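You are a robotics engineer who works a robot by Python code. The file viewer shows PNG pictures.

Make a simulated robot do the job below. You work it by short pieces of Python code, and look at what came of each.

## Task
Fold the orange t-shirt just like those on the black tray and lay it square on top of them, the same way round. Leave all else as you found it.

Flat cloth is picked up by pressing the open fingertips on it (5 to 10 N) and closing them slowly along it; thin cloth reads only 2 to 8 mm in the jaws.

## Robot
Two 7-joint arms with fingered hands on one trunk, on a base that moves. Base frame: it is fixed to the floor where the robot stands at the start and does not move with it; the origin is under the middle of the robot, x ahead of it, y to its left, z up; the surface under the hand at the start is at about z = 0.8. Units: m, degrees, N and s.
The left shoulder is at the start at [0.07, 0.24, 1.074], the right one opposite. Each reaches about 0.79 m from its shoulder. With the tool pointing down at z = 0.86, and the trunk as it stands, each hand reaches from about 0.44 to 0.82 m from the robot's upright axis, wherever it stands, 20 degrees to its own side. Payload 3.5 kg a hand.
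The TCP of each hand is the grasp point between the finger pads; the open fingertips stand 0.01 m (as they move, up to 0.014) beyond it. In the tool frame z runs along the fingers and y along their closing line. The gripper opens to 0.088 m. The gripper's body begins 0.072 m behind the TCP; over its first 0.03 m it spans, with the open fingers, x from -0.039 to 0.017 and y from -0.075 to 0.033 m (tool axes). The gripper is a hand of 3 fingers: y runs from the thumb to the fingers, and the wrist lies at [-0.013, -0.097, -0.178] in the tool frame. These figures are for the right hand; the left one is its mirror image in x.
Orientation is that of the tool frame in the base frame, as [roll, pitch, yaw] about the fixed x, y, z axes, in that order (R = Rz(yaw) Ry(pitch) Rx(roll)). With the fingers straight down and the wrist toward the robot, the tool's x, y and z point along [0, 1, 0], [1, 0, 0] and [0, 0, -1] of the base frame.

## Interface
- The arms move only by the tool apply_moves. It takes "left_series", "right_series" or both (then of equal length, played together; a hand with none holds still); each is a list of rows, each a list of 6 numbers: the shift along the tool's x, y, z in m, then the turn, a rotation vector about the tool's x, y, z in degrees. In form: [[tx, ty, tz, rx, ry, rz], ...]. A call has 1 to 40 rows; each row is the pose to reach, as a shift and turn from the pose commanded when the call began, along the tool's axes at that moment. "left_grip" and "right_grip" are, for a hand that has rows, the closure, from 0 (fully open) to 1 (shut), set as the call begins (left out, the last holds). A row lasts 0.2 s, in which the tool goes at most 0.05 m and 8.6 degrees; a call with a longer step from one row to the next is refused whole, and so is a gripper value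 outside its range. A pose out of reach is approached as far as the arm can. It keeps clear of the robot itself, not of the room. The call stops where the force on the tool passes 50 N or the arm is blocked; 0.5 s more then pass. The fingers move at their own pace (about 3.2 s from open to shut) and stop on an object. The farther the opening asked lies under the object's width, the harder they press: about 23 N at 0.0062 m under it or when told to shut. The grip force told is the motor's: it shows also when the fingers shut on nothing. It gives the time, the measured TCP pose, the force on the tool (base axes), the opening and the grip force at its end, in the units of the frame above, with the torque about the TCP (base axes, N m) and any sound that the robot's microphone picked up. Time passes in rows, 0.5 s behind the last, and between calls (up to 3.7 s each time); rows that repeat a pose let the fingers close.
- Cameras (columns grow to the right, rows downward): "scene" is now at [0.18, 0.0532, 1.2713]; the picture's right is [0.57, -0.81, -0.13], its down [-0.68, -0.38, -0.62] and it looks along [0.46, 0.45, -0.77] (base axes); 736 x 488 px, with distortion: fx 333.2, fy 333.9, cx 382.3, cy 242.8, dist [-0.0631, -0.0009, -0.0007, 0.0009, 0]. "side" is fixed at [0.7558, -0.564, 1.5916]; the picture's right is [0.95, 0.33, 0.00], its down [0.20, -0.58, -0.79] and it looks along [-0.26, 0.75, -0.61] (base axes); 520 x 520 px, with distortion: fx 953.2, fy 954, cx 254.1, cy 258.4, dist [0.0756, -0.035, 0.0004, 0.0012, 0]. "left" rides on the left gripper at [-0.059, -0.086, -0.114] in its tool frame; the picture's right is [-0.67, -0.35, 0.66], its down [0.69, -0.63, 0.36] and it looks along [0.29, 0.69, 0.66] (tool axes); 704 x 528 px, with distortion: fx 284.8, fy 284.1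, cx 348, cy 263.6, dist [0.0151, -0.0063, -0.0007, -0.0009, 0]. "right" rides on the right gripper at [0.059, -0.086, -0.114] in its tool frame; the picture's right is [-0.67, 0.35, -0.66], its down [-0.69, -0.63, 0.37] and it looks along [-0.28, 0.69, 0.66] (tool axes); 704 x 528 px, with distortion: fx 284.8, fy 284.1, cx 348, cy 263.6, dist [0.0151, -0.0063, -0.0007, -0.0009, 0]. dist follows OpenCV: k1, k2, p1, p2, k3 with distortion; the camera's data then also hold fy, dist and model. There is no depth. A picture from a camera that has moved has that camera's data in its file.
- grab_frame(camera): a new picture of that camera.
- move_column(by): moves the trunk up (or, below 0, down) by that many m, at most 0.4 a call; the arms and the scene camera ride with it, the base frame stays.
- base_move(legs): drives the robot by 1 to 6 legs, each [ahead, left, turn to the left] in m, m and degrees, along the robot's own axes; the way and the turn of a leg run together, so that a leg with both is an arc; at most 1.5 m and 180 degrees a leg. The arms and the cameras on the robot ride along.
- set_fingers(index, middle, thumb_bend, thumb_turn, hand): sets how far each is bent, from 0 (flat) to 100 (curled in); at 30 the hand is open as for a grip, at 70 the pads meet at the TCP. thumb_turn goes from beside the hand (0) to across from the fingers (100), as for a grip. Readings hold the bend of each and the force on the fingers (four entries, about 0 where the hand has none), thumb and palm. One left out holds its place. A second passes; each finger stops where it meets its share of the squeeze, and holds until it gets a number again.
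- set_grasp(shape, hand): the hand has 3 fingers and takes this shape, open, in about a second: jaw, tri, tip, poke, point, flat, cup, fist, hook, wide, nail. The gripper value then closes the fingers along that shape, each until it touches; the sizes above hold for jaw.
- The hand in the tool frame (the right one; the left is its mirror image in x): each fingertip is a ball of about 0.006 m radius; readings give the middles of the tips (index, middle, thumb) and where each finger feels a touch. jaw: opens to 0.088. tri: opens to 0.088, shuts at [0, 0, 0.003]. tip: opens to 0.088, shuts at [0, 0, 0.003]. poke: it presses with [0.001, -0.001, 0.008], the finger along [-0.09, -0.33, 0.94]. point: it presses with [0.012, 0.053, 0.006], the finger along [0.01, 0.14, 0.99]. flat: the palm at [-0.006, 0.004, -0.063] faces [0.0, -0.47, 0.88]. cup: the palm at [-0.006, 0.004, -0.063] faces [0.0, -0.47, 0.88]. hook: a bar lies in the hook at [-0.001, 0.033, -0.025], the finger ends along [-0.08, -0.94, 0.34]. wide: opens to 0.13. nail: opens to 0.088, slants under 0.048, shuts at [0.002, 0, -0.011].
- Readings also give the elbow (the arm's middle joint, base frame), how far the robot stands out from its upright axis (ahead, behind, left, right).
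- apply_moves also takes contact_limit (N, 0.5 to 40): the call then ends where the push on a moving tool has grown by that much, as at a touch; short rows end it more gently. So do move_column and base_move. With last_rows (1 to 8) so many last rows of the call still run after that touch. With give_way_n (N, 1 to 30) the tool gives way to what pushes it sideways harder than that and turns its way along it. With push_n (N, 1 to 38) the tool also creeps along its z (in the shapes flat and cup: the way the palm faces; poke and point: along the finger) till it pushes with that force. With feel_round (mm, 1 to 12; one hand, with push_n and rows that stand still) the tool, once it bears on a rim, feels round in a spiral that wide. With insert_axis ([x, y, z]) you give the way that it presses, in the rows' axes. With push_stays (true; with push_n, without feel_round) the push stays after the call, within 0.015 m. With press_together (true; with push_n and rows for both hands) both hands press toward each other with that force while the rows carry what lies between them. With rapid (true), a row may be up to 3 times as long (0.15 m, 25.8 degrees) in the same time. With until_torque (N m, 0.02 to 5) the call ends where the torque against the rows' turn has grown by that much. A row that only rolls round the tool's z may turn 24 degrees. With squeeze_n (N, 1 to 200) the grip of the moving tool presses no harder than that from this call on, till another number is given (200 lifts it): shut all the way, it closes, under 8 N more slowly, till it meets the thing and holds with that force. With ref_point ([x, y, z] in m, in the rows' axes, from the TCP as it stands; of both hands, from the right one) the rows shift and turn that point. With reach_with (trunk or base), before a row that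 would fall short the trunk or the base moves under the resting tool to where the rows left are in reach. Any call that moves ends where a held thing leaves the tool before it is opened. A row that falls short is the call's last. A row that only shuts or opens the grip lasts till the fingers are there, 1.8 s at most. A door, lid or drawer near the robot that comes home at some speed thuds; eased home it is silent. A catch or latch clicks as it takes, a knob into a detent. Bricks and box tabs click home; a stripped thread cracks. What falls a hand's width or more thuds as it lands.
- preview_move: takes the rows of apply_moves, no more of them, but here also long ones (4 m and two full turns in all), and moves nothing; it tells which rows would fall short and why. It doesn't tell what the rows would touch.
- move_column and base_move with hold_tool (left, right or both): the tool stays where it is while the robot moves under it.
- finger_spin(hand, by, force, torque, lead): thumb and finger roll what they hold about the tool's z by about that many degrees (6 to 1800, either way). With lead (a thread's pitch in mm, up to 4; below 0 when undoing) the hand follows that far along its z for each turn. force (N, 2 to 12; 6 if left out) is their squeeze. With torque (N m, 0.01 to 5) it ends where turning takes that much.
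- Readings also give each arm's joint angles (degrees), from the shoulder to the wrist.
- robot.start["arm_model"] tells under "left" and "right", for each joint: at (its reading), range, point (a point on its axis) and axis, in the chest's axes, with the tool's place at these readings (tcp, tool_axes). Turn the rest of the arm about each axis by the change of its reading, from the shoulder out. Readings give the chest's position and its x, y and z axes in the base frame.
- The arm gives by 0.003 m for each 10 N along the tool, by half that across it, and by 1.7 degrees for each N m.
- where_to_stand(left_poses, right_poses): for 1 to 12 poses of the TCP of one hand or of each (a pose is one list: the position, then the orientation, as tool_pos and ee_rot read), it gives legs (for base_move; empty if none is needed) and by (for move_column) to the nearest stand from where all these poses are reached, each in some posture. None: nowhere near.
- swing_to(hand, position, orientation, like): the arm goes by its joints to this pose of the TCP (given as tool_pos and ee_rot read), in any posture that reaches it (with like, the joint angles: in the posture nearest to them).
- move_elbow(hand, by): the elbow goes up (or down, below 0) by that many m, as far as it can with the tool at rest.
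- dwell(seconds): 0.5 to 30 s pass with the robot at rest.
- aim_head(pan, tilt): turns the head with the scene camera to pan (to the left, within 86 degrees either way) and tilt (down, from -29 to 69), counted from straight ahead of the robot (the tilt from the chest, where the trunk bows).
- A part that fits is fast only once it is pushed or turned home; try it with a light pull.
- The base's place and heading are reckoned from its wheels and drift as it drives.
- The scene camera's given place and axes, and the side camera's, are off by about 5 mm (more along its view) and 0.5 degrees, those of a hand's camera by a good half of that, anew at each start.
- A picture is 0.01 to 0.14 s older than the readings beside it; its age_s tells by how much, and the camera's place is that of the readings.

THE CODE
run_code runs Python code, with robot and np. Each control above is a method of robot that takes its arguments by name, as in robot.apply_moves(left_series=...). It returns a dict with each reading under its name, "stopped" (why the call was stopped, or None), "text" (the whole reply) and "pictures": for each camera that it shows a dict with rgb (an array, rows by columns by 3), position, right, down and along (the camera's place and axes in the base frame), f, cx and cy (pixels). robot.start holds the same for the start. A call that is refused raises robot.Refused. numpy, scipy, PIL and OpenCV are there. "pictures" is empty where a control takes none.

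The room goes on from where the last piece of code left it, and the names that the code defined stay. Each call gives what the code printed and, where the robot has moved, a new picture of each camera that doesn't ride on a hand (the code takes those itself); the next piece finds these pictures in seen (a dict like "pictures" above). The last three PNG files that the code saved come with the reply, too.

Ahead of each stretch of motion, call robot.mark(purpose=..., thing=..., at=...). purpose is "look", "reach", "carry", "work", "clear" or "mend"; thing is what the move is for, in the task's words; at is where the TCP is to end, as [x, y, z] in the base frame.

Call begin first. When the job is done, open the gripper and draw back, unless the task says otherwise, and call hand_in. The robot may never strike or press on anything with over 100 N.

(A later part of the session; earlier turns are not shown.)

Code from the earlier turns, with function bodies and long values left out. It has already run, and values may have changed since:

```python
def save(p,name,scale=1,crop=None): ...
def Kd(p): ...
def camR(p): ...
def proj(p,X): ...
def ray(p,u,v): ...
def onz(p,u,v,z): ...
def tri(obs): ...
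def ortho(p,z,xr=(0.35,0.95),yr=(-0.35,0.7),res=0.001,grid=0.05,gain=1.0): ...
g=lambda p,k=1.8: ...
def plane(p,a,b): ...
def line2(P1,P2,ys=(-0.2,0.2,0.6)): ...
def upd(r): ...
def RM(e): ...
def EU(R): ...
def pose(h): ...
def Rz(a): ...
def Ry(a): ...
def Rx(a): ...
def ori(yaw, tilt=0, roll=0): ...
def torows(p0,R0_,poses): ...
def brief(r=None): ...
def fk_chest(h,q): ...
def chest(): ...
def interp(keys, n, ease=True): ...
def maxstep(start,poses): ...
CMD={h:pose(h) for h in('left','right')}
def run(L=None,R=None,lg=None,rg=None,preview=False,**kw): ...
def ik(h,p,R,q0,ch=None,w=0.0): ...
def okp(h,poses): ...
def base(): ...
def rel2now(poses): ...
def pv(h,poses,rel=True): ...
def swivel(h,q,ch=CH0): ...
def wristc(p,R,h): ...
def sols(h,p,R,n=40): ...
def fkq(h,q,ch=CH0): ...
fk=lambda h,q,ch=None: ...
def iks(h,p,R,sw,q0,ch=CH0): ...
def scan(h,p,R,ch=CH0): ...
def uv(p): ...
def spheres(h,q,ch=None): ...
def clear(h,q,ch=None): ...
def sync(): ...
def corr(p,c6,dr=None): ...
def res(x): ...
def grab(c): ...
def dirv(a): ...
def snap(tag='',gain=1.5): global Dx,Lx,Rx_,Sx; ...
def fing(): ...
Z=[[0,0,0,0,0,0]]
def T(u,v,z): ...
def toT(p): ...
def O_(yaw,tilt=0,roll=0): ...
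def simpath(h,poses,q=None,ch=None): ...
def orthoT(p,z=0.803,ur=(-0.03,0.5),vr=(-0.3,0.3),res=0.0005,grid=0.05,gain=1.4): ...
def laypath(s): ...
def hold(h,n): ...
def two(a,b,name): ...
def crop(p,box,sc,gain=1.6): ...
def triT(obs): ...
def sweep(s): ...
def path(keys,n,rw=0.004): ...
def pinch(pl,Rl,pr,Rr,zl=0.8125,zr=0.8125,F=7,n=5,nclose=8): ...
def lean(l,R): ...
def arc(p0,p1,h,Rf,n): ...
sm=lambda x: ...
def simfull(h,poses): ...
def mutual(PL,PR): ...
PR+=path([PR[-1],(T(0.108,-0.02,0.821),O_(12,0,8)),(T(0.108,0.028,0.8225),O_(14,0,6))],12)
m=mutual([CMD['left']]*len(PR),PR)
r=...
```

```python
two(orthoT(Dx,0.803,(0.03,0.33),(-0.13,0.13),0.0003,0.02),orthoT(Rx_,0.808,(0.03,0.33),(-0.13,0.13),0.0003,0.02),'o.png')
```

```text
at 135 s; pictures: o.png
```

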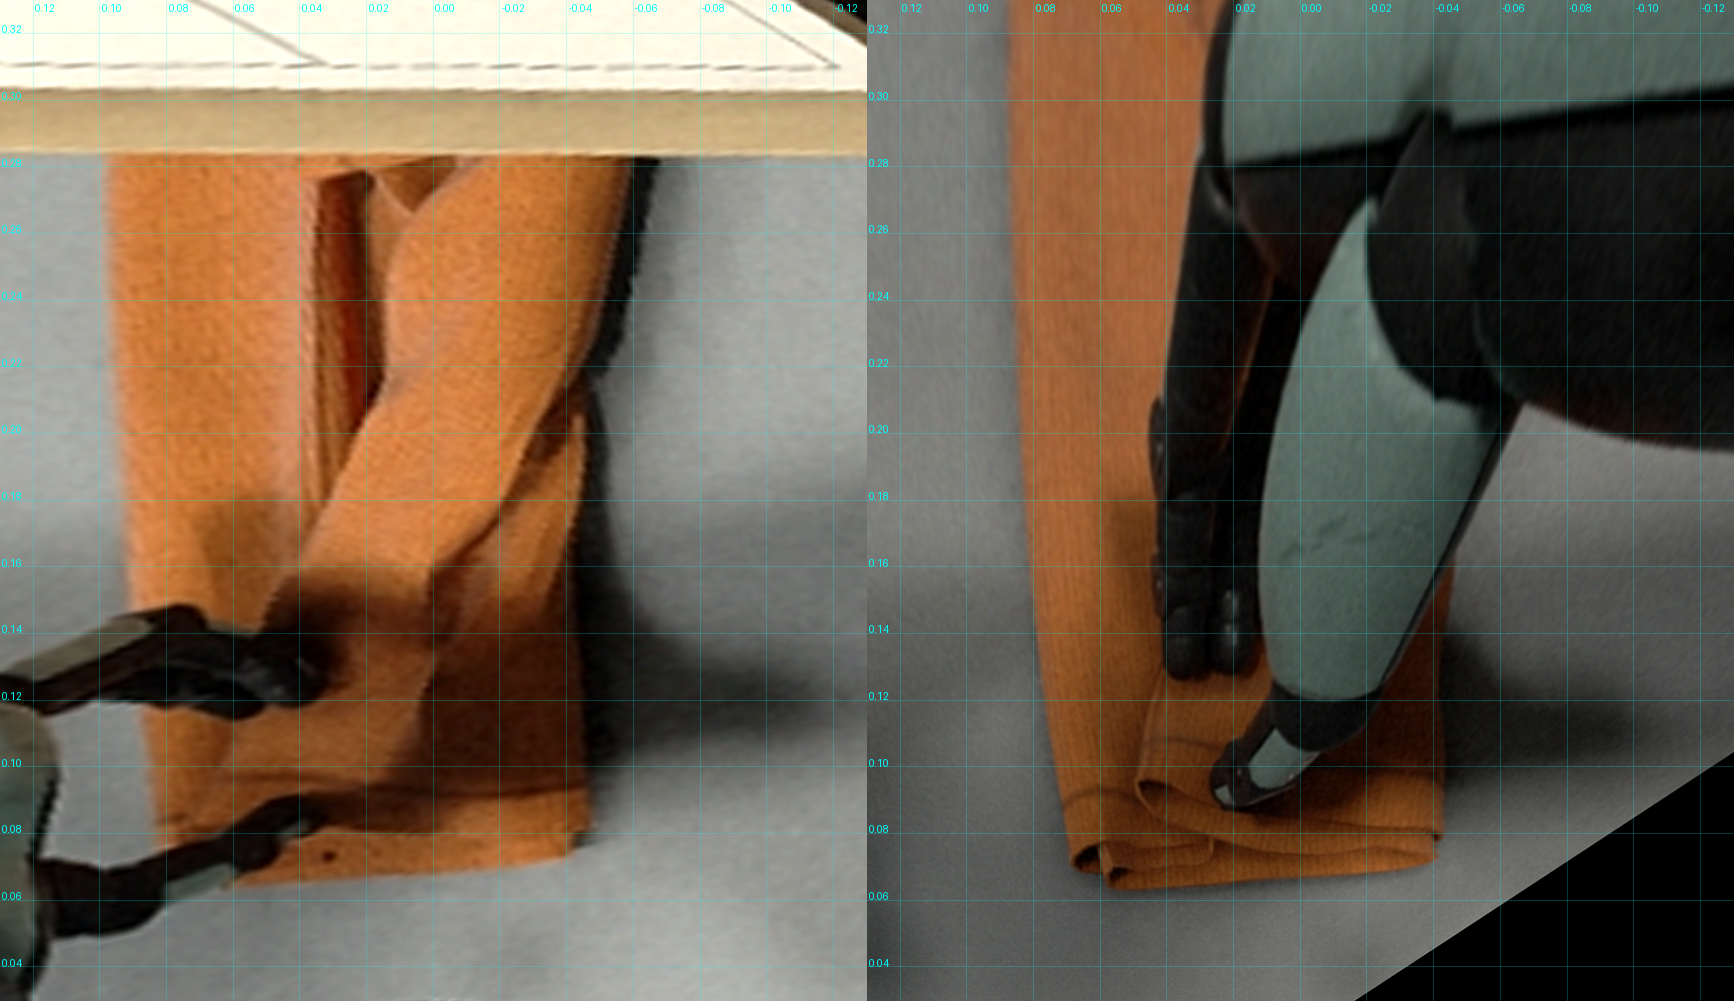

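```python
sync()
robot.mark(purpose='mend',thing='orange t-shirt: roll the right fold out to its line',at=list(map(float,T(0.10,-0.035,0.826))))
PR=path([CMD['right'],(T(0.105,0.027,0.8215),O_(14,0,4))],2)
r=run(None,PR+[PR[-1]]*6,rg=1.0);fing()
PR=path([CMD['right'],(T(0.105,0.018,0.838),O_(14,0,4)),(T(0.104,-0.008,0.845),O_(14,0,4))],6)
r=run(None,PR);snap();fing()
two(crop(Dx,(230,220,440,370),4.5),crop(Lx,(260,60,500,260),3.4),'z2.png')
```

```text
t 137.2 stopped None base [0.05, 0.3038, 4.8] chest [0.0925, 0.3084, 1.0779]
  left [0.4773, 0.5112, 0.8709] [180.0, 0.1, 40.0] F [-1.1, -1.2, -1.2] gap 0.0306 gf 0.0 elb [0.248, 0.819, 1.019] q [51.1, 73.6, -35.4, 129.9, 96.3, -71.4, 29.3]
  right [0.4953, 0.3693, 0.8215] [179.8, -3.6, 108.8] F [1.7, -2.4, 2.2] gap 0.0 gf 23.0 elb [0.463, 0.033, 1.021] q [85.7, 35.5, -77.6, 120.0, 69.4, -101.1, 123.5]
    left ff [0.0, 0.1, 0.0, 0.0, 0.0, 0.0] tips [[-0.005, 0.0211, 0.0032], [0.0087, 0.0207, 0.0035], [-0.0003, -0.0221, 0.0016]]
    right ff [0.1, 0.1, 0.1, 0.0, 0.1, 0.1] tips [[0.0055, 0.0014, 0.0029], [-0.0091, -0.0023, 0.0027], [-0.0013, 0.0009, 0.0019]]
t 138.9 stopped None base [0.05, 0.3038, 4.8] chest [0.0926, 0.3082, 1.0779]
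  left [0.4774, 0.511, 0.8709] [180.0, 0.1, 40.0] F [-1.2, -1.2, -1.3] gap 0.0306 gf 0.0 elb [0.248, 0.819, 1.019] q [51.1, 73.6, -35.4, 129.8, 96.3, -71.4, 29.3]
  right [0.497, 0.3339, 0.8455] [179.8, -3.6, 108.8] F [2.1, -0.9, -1.3] gap 0.0 gf 3.0 elb [0.458, -0.004, 1.039] q [86.2, 43.3, -75.2, 126.4, 72.9, -100.8, 122.0]
    left ff [0.0, 0.0, 0.0, 0.0, 0.0, 0.0] tips [[-0.005, 0.0211, 0.0032], [0.0087, 0.0207, 0.0035], [-0.0003, -0.0221, 0.0016]]
    right ff [0.1, 0.0, 0.0, 0.1, 0.0, 0.0] tips [[0.0064, 0.0036, 0.0044], [-0.0096, 0.0005, 0.0034], [-0.0016, -0.0015, 0.0023]]
at 139 s; pictures: scene, side, hands.png, z2.png
```

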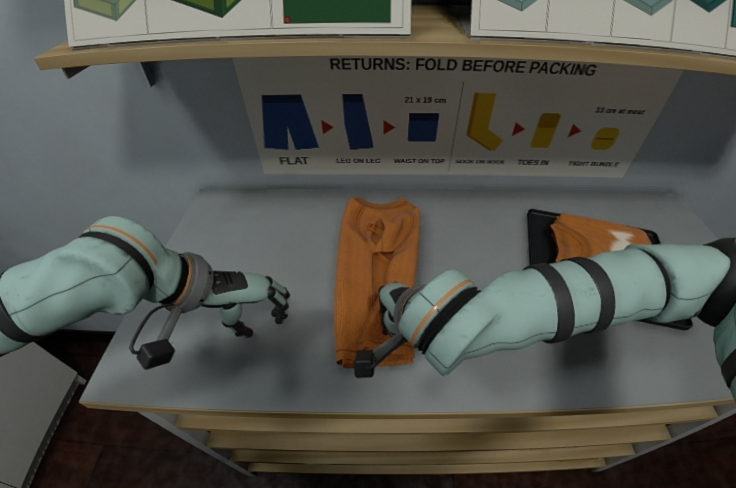

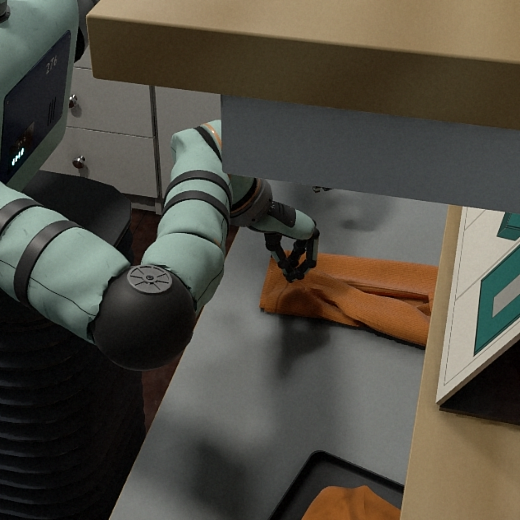

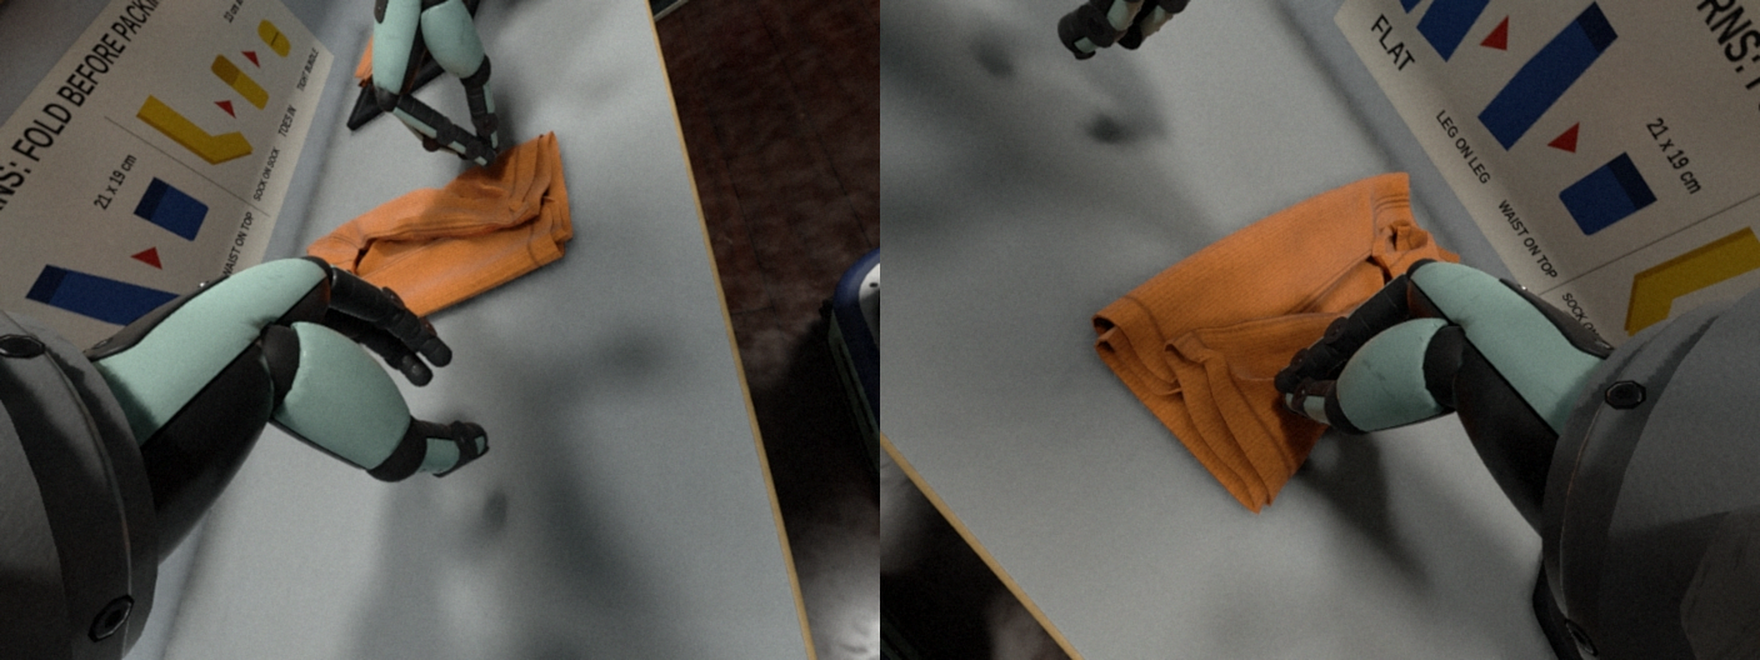

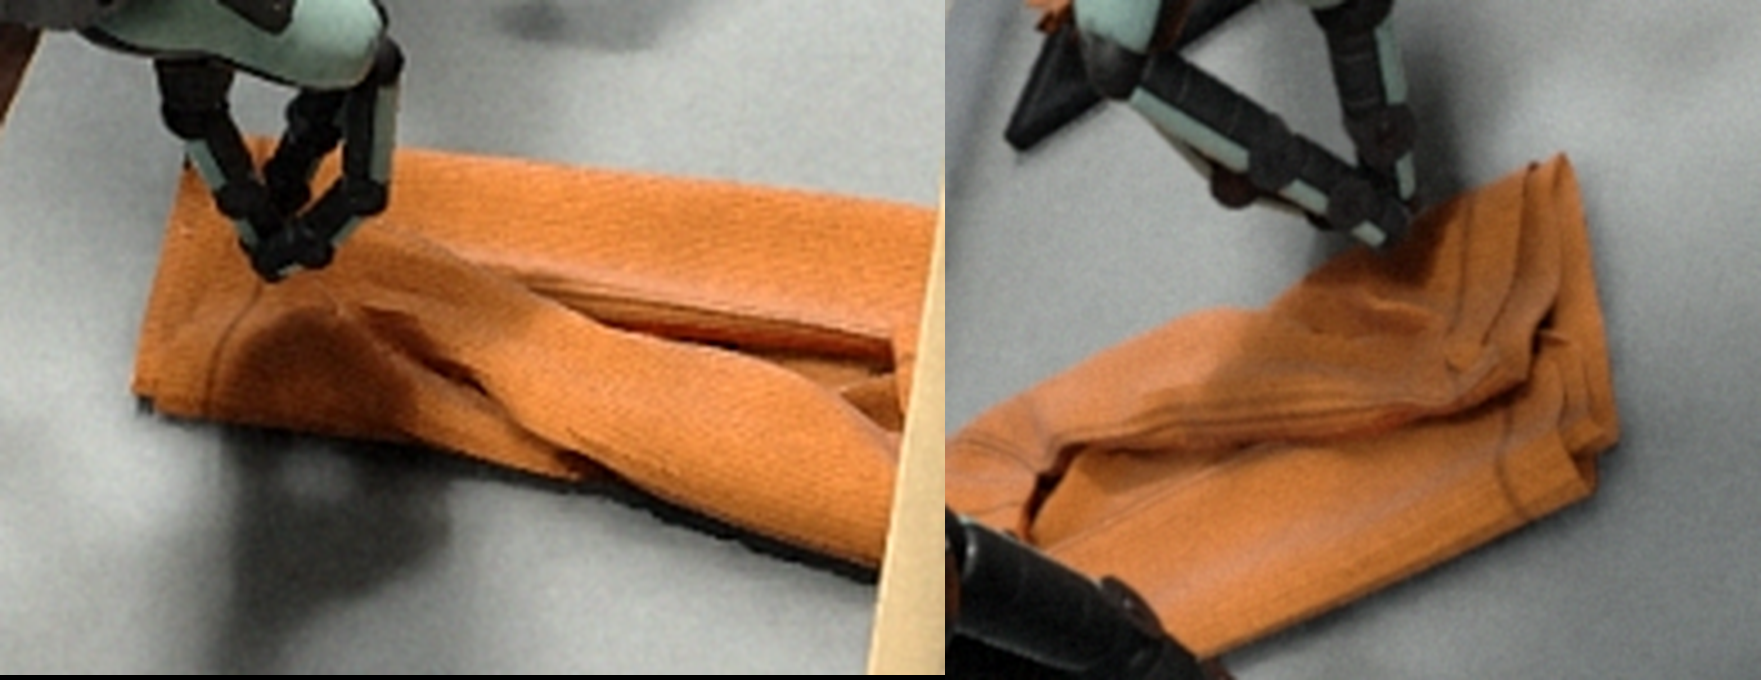

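```python
sync()
two(orthoT(Lx,0.812,(0.03,0.33),(-0.11,0.11),0.0003,0.02),orthoT(Rx_,0.812,(0.03,0.33),(-0.11,0.11),0.0003,0.02),'o.png')
HL=(T(0.165,0.060,0.822),O_(-80,32))
for ro in (10,20,28):
  for yw in (0,10):
    HR=(T(0.142,-0.004,0.822),O_(yw,0,ro))
    print(ro,yw);mutual([HL],[HR])
simfull('left',[HL]);print(pv('left',[HL],rel=False))
```

```text
10 0
mutual 0.02
10 10
mutual 0.014
20 0
mutual 0.027
20 10
mutual 0.02
28 0
mutual 0.032
28 10
mutual 0.026
left shelf 0.195 table 0.043 err 0.0 [ 46.  48. -37.  99. 122. -51. -43.]
every row is in reach
at 140 s; pictures: scene, side, o.png
```

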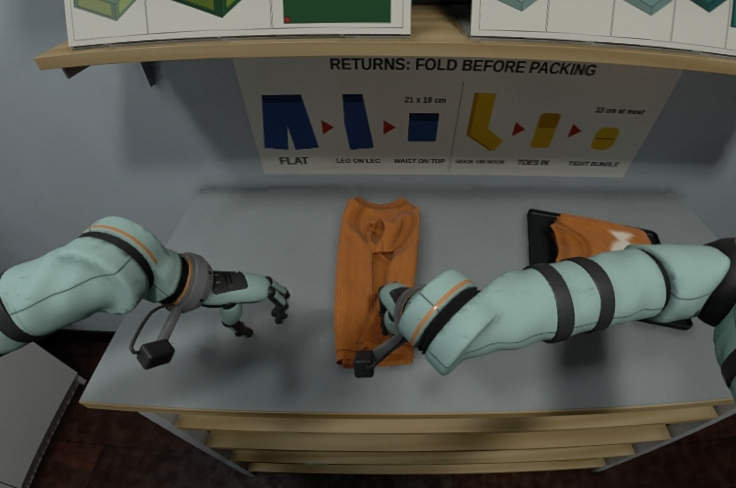

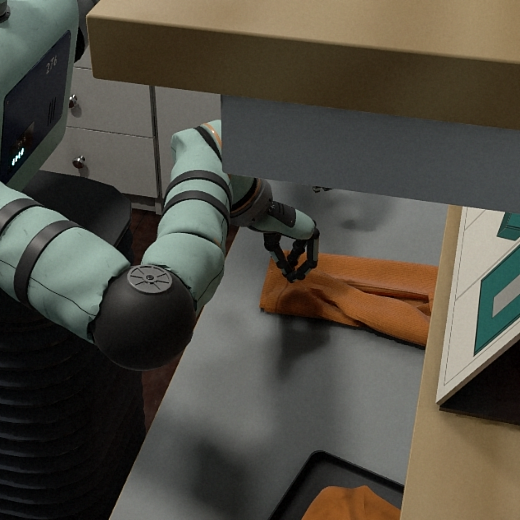

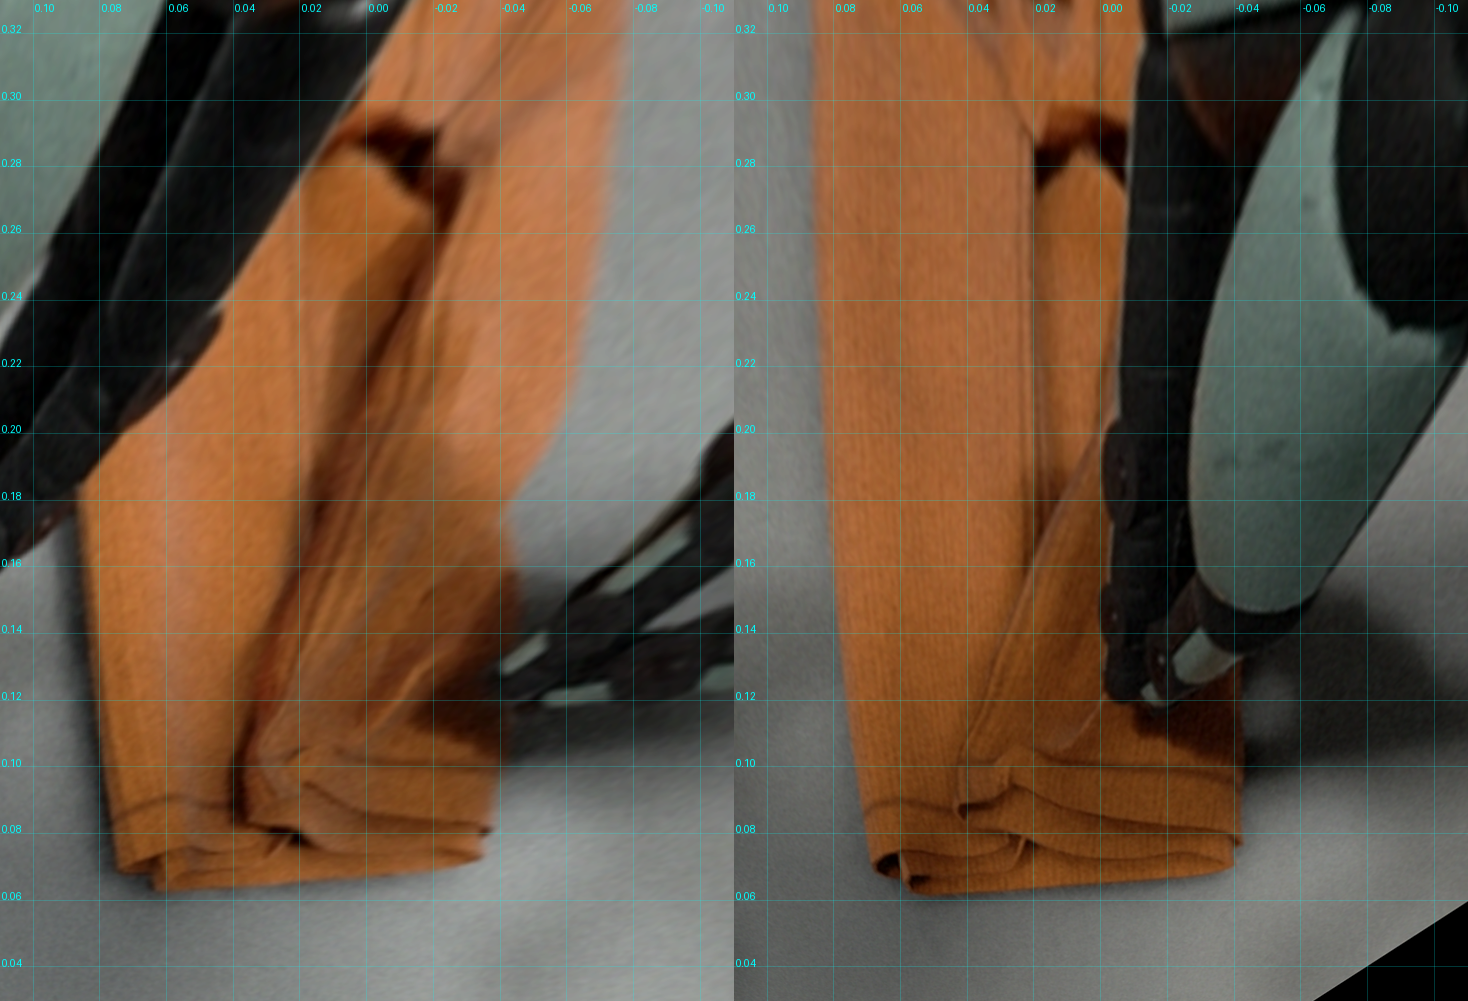

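```python
robot.mark(purpose='mend',thing='orange t-shirt: roll the right fold out to its line',at=list(map(float,T(0.14,-0.062,0.817))))
PL=path([CMD['left'],(T(0.145,0.10,0.858),O_(-72,22)),(T(0.165,0.062,0.84),O_(-80,32)),(T(0.165,0.060,0.822),O_(-80,32))],12,rw=0.002)
PR=path([CMD['right'],(T(0.135,-0.003,0.842),O_(-3,0,8)),(T(0.14,-0.003,0.8195),O_(-8,0,9))],12,rw=0.002)
m=mutual(PL,PR);simfull('right',PR);print(maxstep(CMD['left'],PL))
r=run(PL,PR,preview=True)
if m>0.008 and 'every row' in r['text']:
    r=run(PL,PR,lg=0.9,rg=0.34)
    r=upd(robot.apply_moves(left_series=Z*5,push_n=5,push_stays=True));brief(r);sync()
    snap();two(crop(Dx,(230,220,440,370),4.5),crop(Sx,(320,250,455,375),6),'z2.png')
```

```text
mutual 0.022
right shelf 0.194 table 0.039 err 0.0 [  85.   37.  -77.  116.   72. -108.  144.]
(np.float64(0.018561601736718582), np.float64(5.195767698742805))
every row is in reach
left fingertips at the last pose, as now bent (base frame): [[0.552, 0.387, 0.83], [0.566, 0.391, 0.83], [0.548, 0.424, 0.809]]
right fingertips at the last pose, as now bent (base frame): [[0.533, 0.349, 0.817], [0.534, 0.332, 0.814], [0.53, 0.34, 0.818]]
t 142.5 stopped None base [0.05, 0.3038, 4.7] chest [0.0922, 0.308, 1.0794]
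  left [0.5517, 0.4068, 0.8221] [148.2, -0.3, 14.9] F [-2.8, -0.2, 0.5] gap 0.0097 gf 0.0 elb [0.273, 0.729, 0.883] q [42.1, 42.2, -29.0, 99.9, 116.0, -59.0, -37.1]
  right [0.5325, 0.3422, 0.8187] [-180.0, -9.3, 87.0] F [1.4, -1.7, 2.7] gap 0.0573 gf 0.0 elb [0.46, 0.021, 1.019] q [84.2, 37.5, -77.0, 116.9, 71.6, -107.9, 143.9]
t 144.1 stopped None base [0.05, 0.3038, 4.8] chest [0.0919, 0.308, 1.0794]
  left [0.552, 0.4056, 0.8191] [148.2, -0.3, 14.9] F [-3.3, 0.8, 3.3] gap 0.0085 gf 0.1 elb [0.273, 0.727, 0.882] q [42.0, 41.8, -29.2, 99.5, 115.7, -58.9, -37.5]
  right [0.5324, 0.3423, 0.819] [-180.0, -9.3, 87.0] F [1.3, -1.7, 2.7] gap 0.0573 gf 0.0 elb [0.46, 0.021, 1.0199] q [84.2, 37.5, -77.0, 116.9, 71.6, -107.9, 143.8]
at 144 s; pictures: scene, side, hands.png, z2.png
```

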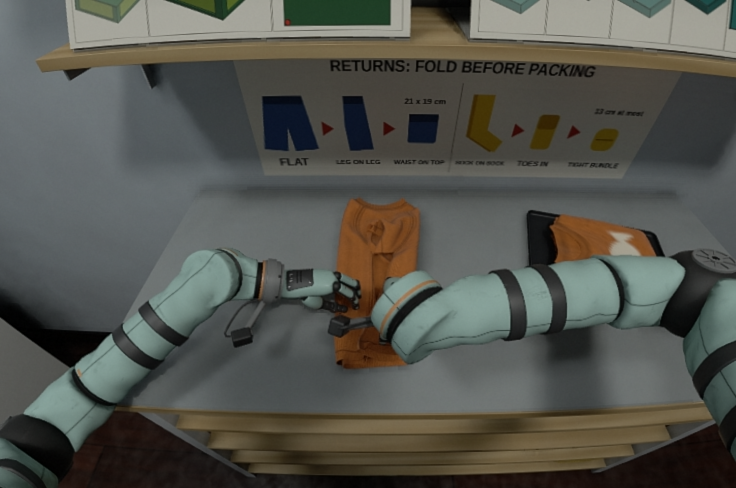

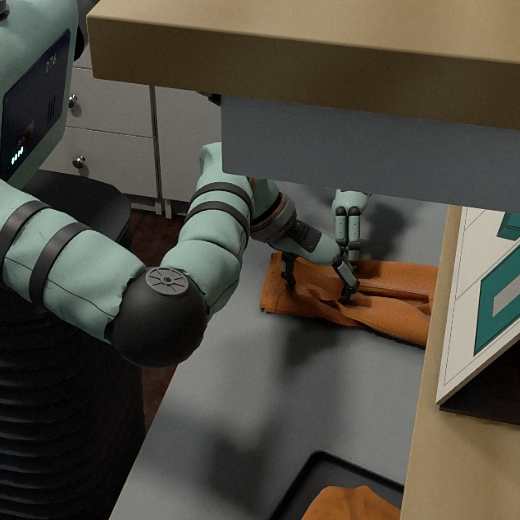

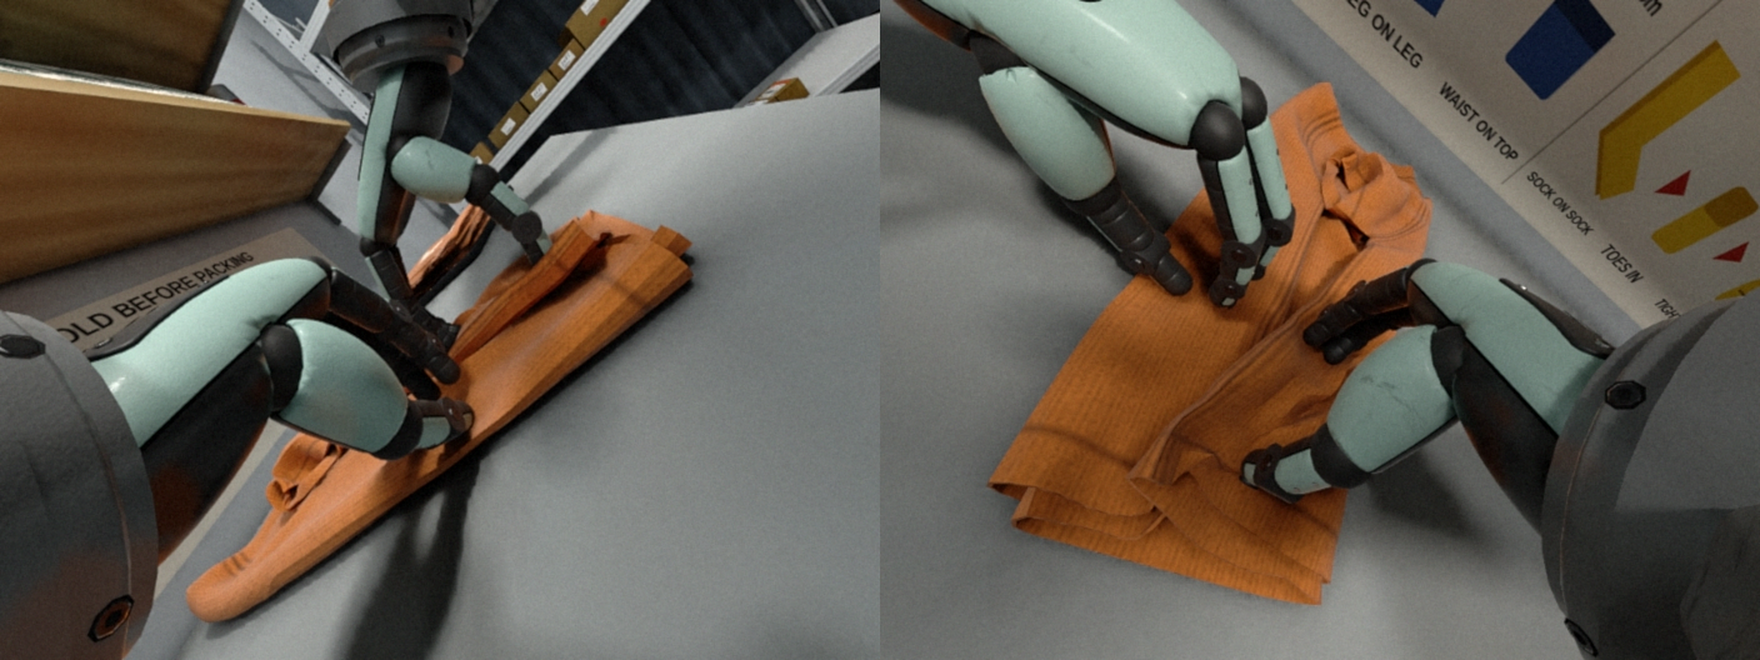

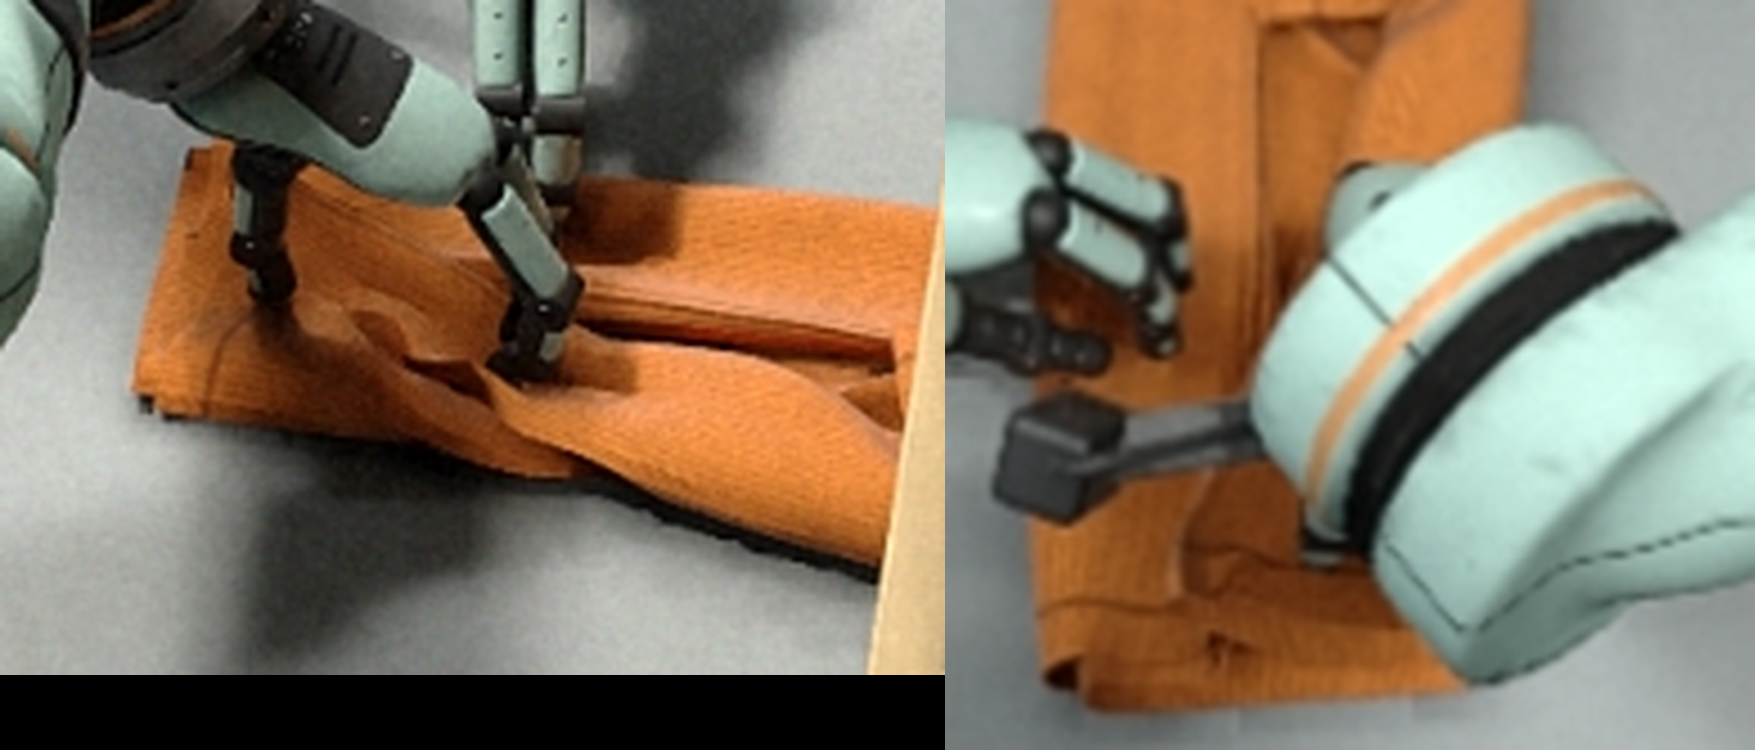

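```python
PR=path([CMD['right'],(T(0.139,-0.008,0.8168),O_(-8,0,8)),(T(0.137,-0.034,0.8165),O_(-6,0,6))],8)
r=run(None,PR);snap();two(crop(Dx,(230,220,440,370),4.5),crop(Sx,(320,250,455,375),6),'z2.png')
```

```text
t 146.1 stopped None base [0.05, 0.3038, 4.8] chest [0.0922, 0.308, 1.0786]
  left [0.552, 0.4054, 0.8189] [148.2, -0.3, 14.9] F [-2.3, 1.1, 4.6] gap 0.0094 gf 0.1 elb [0.273, 0.727, 0.8811] q [42.1, 41.9, -29.1, 99.7, 115.6, -58.9, -37.3]
  right [0.5316, 0.3104, 0.8172] [180.0, -5.8, 89.0] F [0.5, -3.0, -0.3] gap 0.0568 gf 0.2 elb [0.456, -0.004, 1.03] q [84.7, 42.7, -78.5, 120.6, 72.5, -106.9, 140.3]
at 146 s; pictures: scene, side, hands.png, z2.png
```

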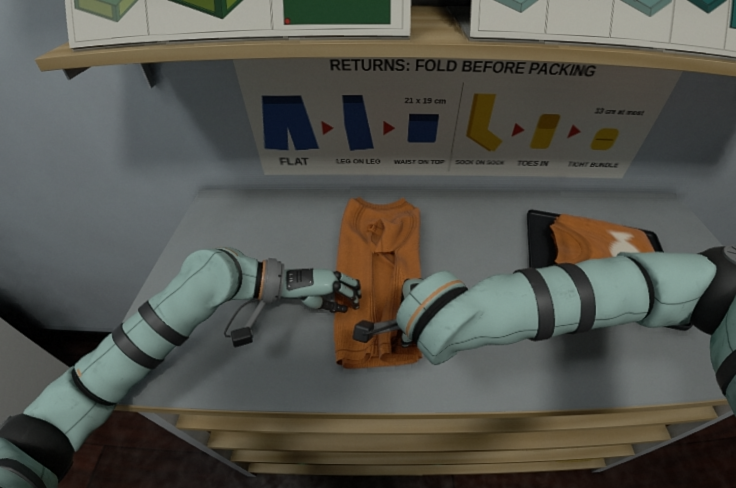

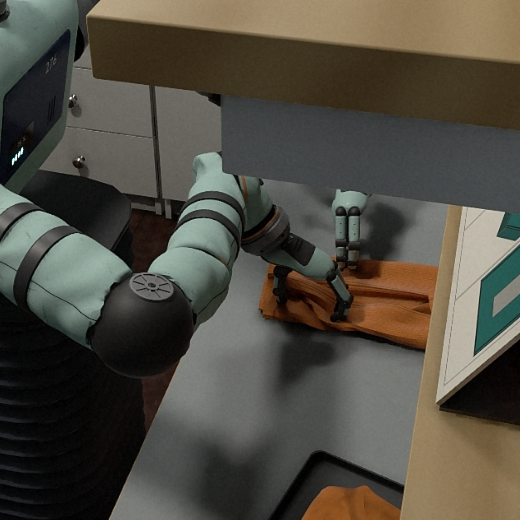

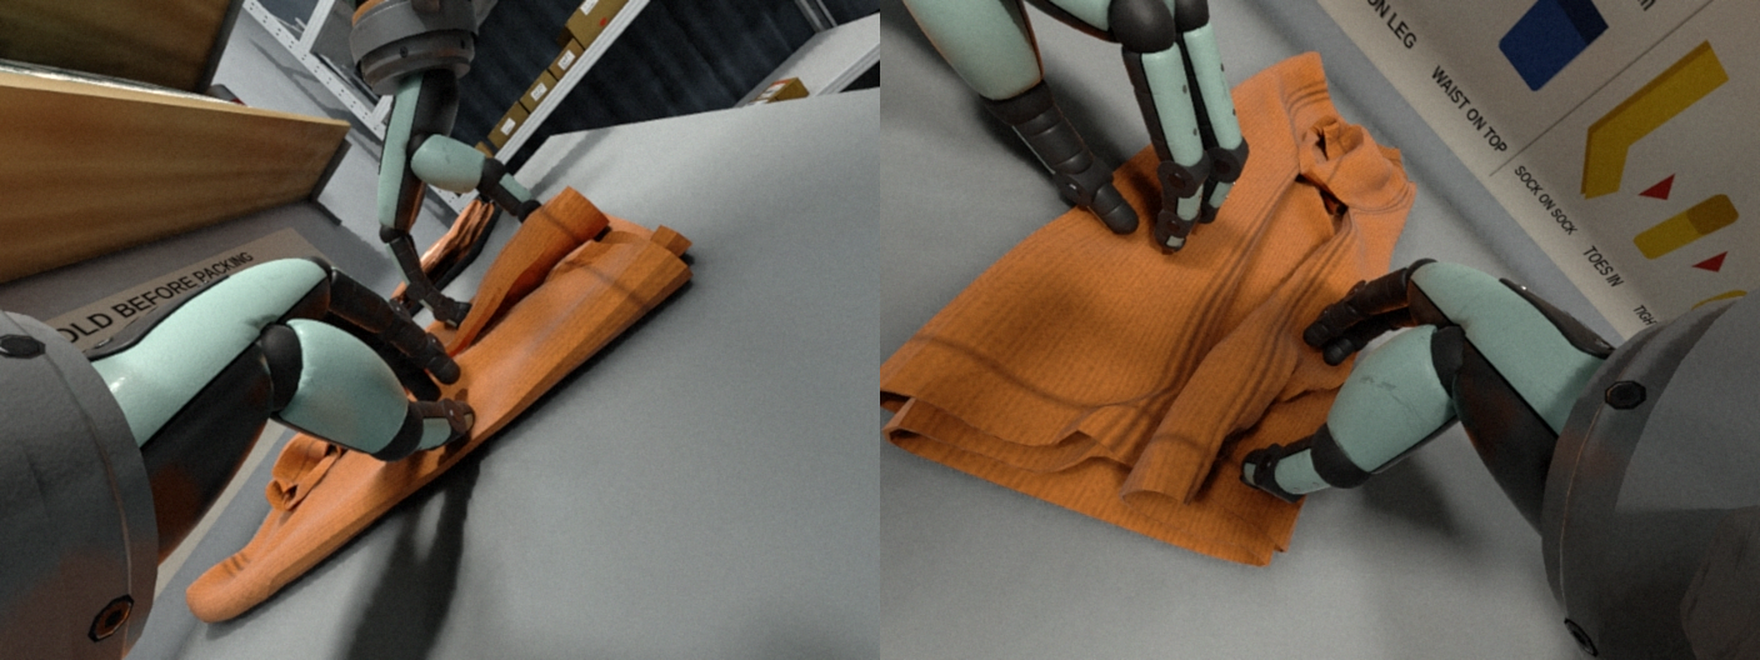

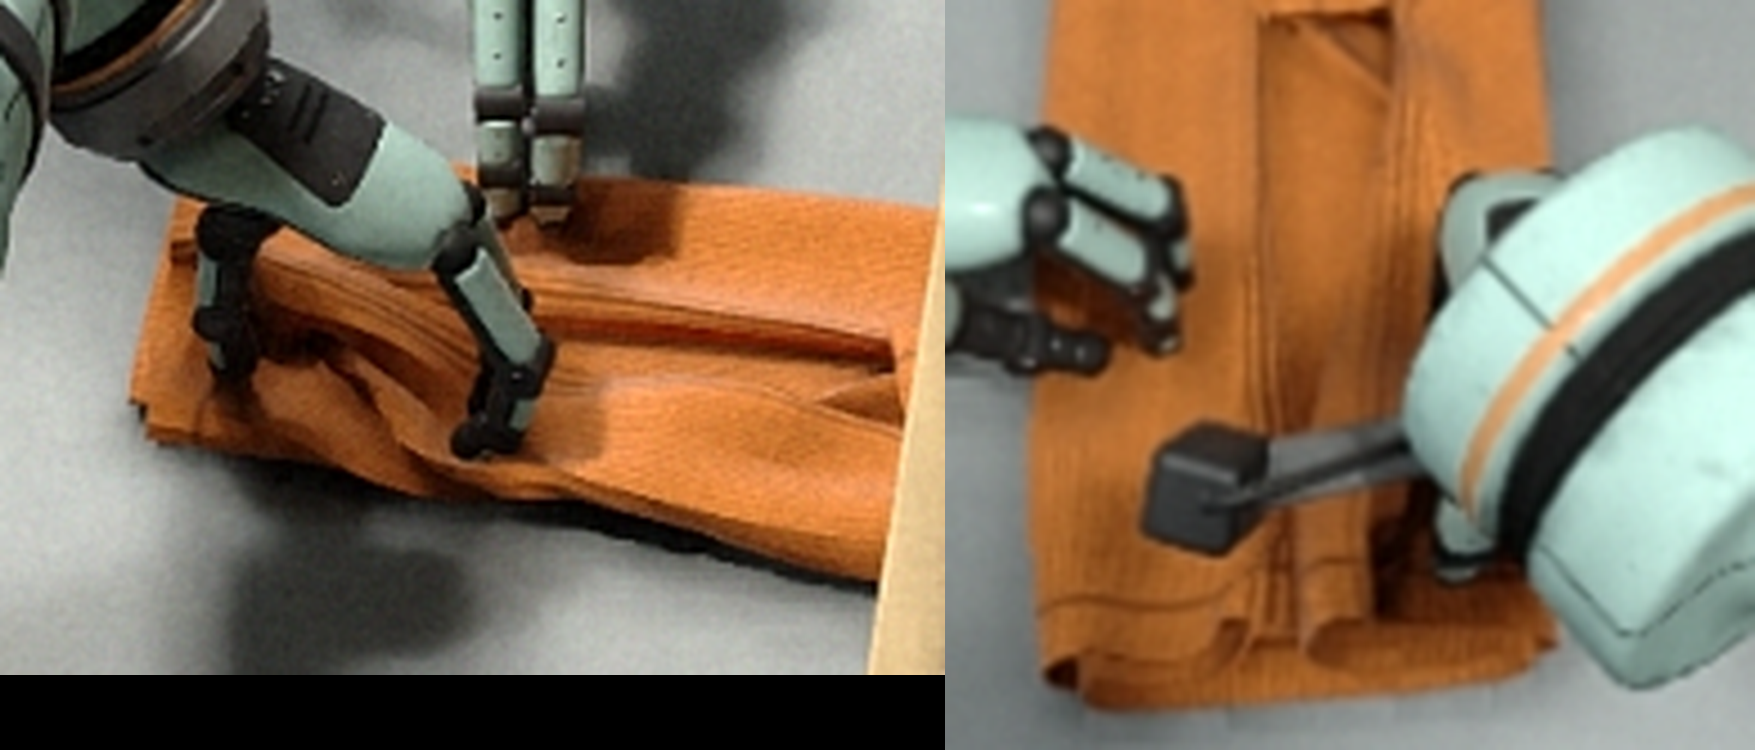

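```python
CMD['right']=pose('right')
robot.mark(purpose='mend',thing='orange t-shirt, right side seam at the hem',at=list(map(float,T(0.092,-0.012,0.818))))
PR=path([CMD['right'],(T(0.135,-0.037,0.842),O_(0,0,5)),(T(0.11,-0.03,0.855),O_(45)),(T(0.094,-0.018,0.848),O_(80))],15,rw=0.002)
print(maxstep(CMD['right'],PR));m=mutual([pose('left')]*len(PR),PR)
r=run(None,PR,preview=True)
if m>0.008 and 'every row' in r['text']:
    r=run(None,PR,rg=0.62);snap();two(crop(Dx,(230,220,440,370),4.5),crop(Sx,(320,250,455,375),6),'z2.png')
    two(orthoT(Sx,0.815,(0.03,0.33),(-0.11,0.11),0.0003,0.02),orthoT(Rx_,0.815,(0.03,0.33),(-0.11,0.11),0.0003,0.02),'o.png')
```

```text
(np.float64(0.009830930850701287), np.float64(8.22938808168232))
mutual 0.011
every row is in reach
right fingertips at the last pose, as now bent (base frame): [[0.486, 0.359, 0.844], [0.501, 0.357, 0.845], [0.485, 0.288, 0.845]]
t 149.5 stopped None base [0.05, 0.3038, 4.8] chest [0.0923, 0.3077, 1.0786]
  left [0.552, 0.4052, 0.8188] [148.3, -0.3, 14.9] F [-2.5, 1.4, 4.4] gap 0.0097 gf 0.0 elb [0.273, 0.727, 0.8811] q [42.1, 41.9, -29.2, 99.7, 115.6, -58.9, -37.3]
  right [0.4882, 0.3237, 0.8474] [180.0, 0.1, 174.8] F [0.0, -1.6, 1.4] gap 0.032 gf 0.1 elb [0.438, -0.057, 1.046] q [82.4, 53.6, -70.3, 117.3, 96.2, -58.5, 16.8]
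at 149 s; pictures: scene, side, hands.png, z2.png, o.png
```

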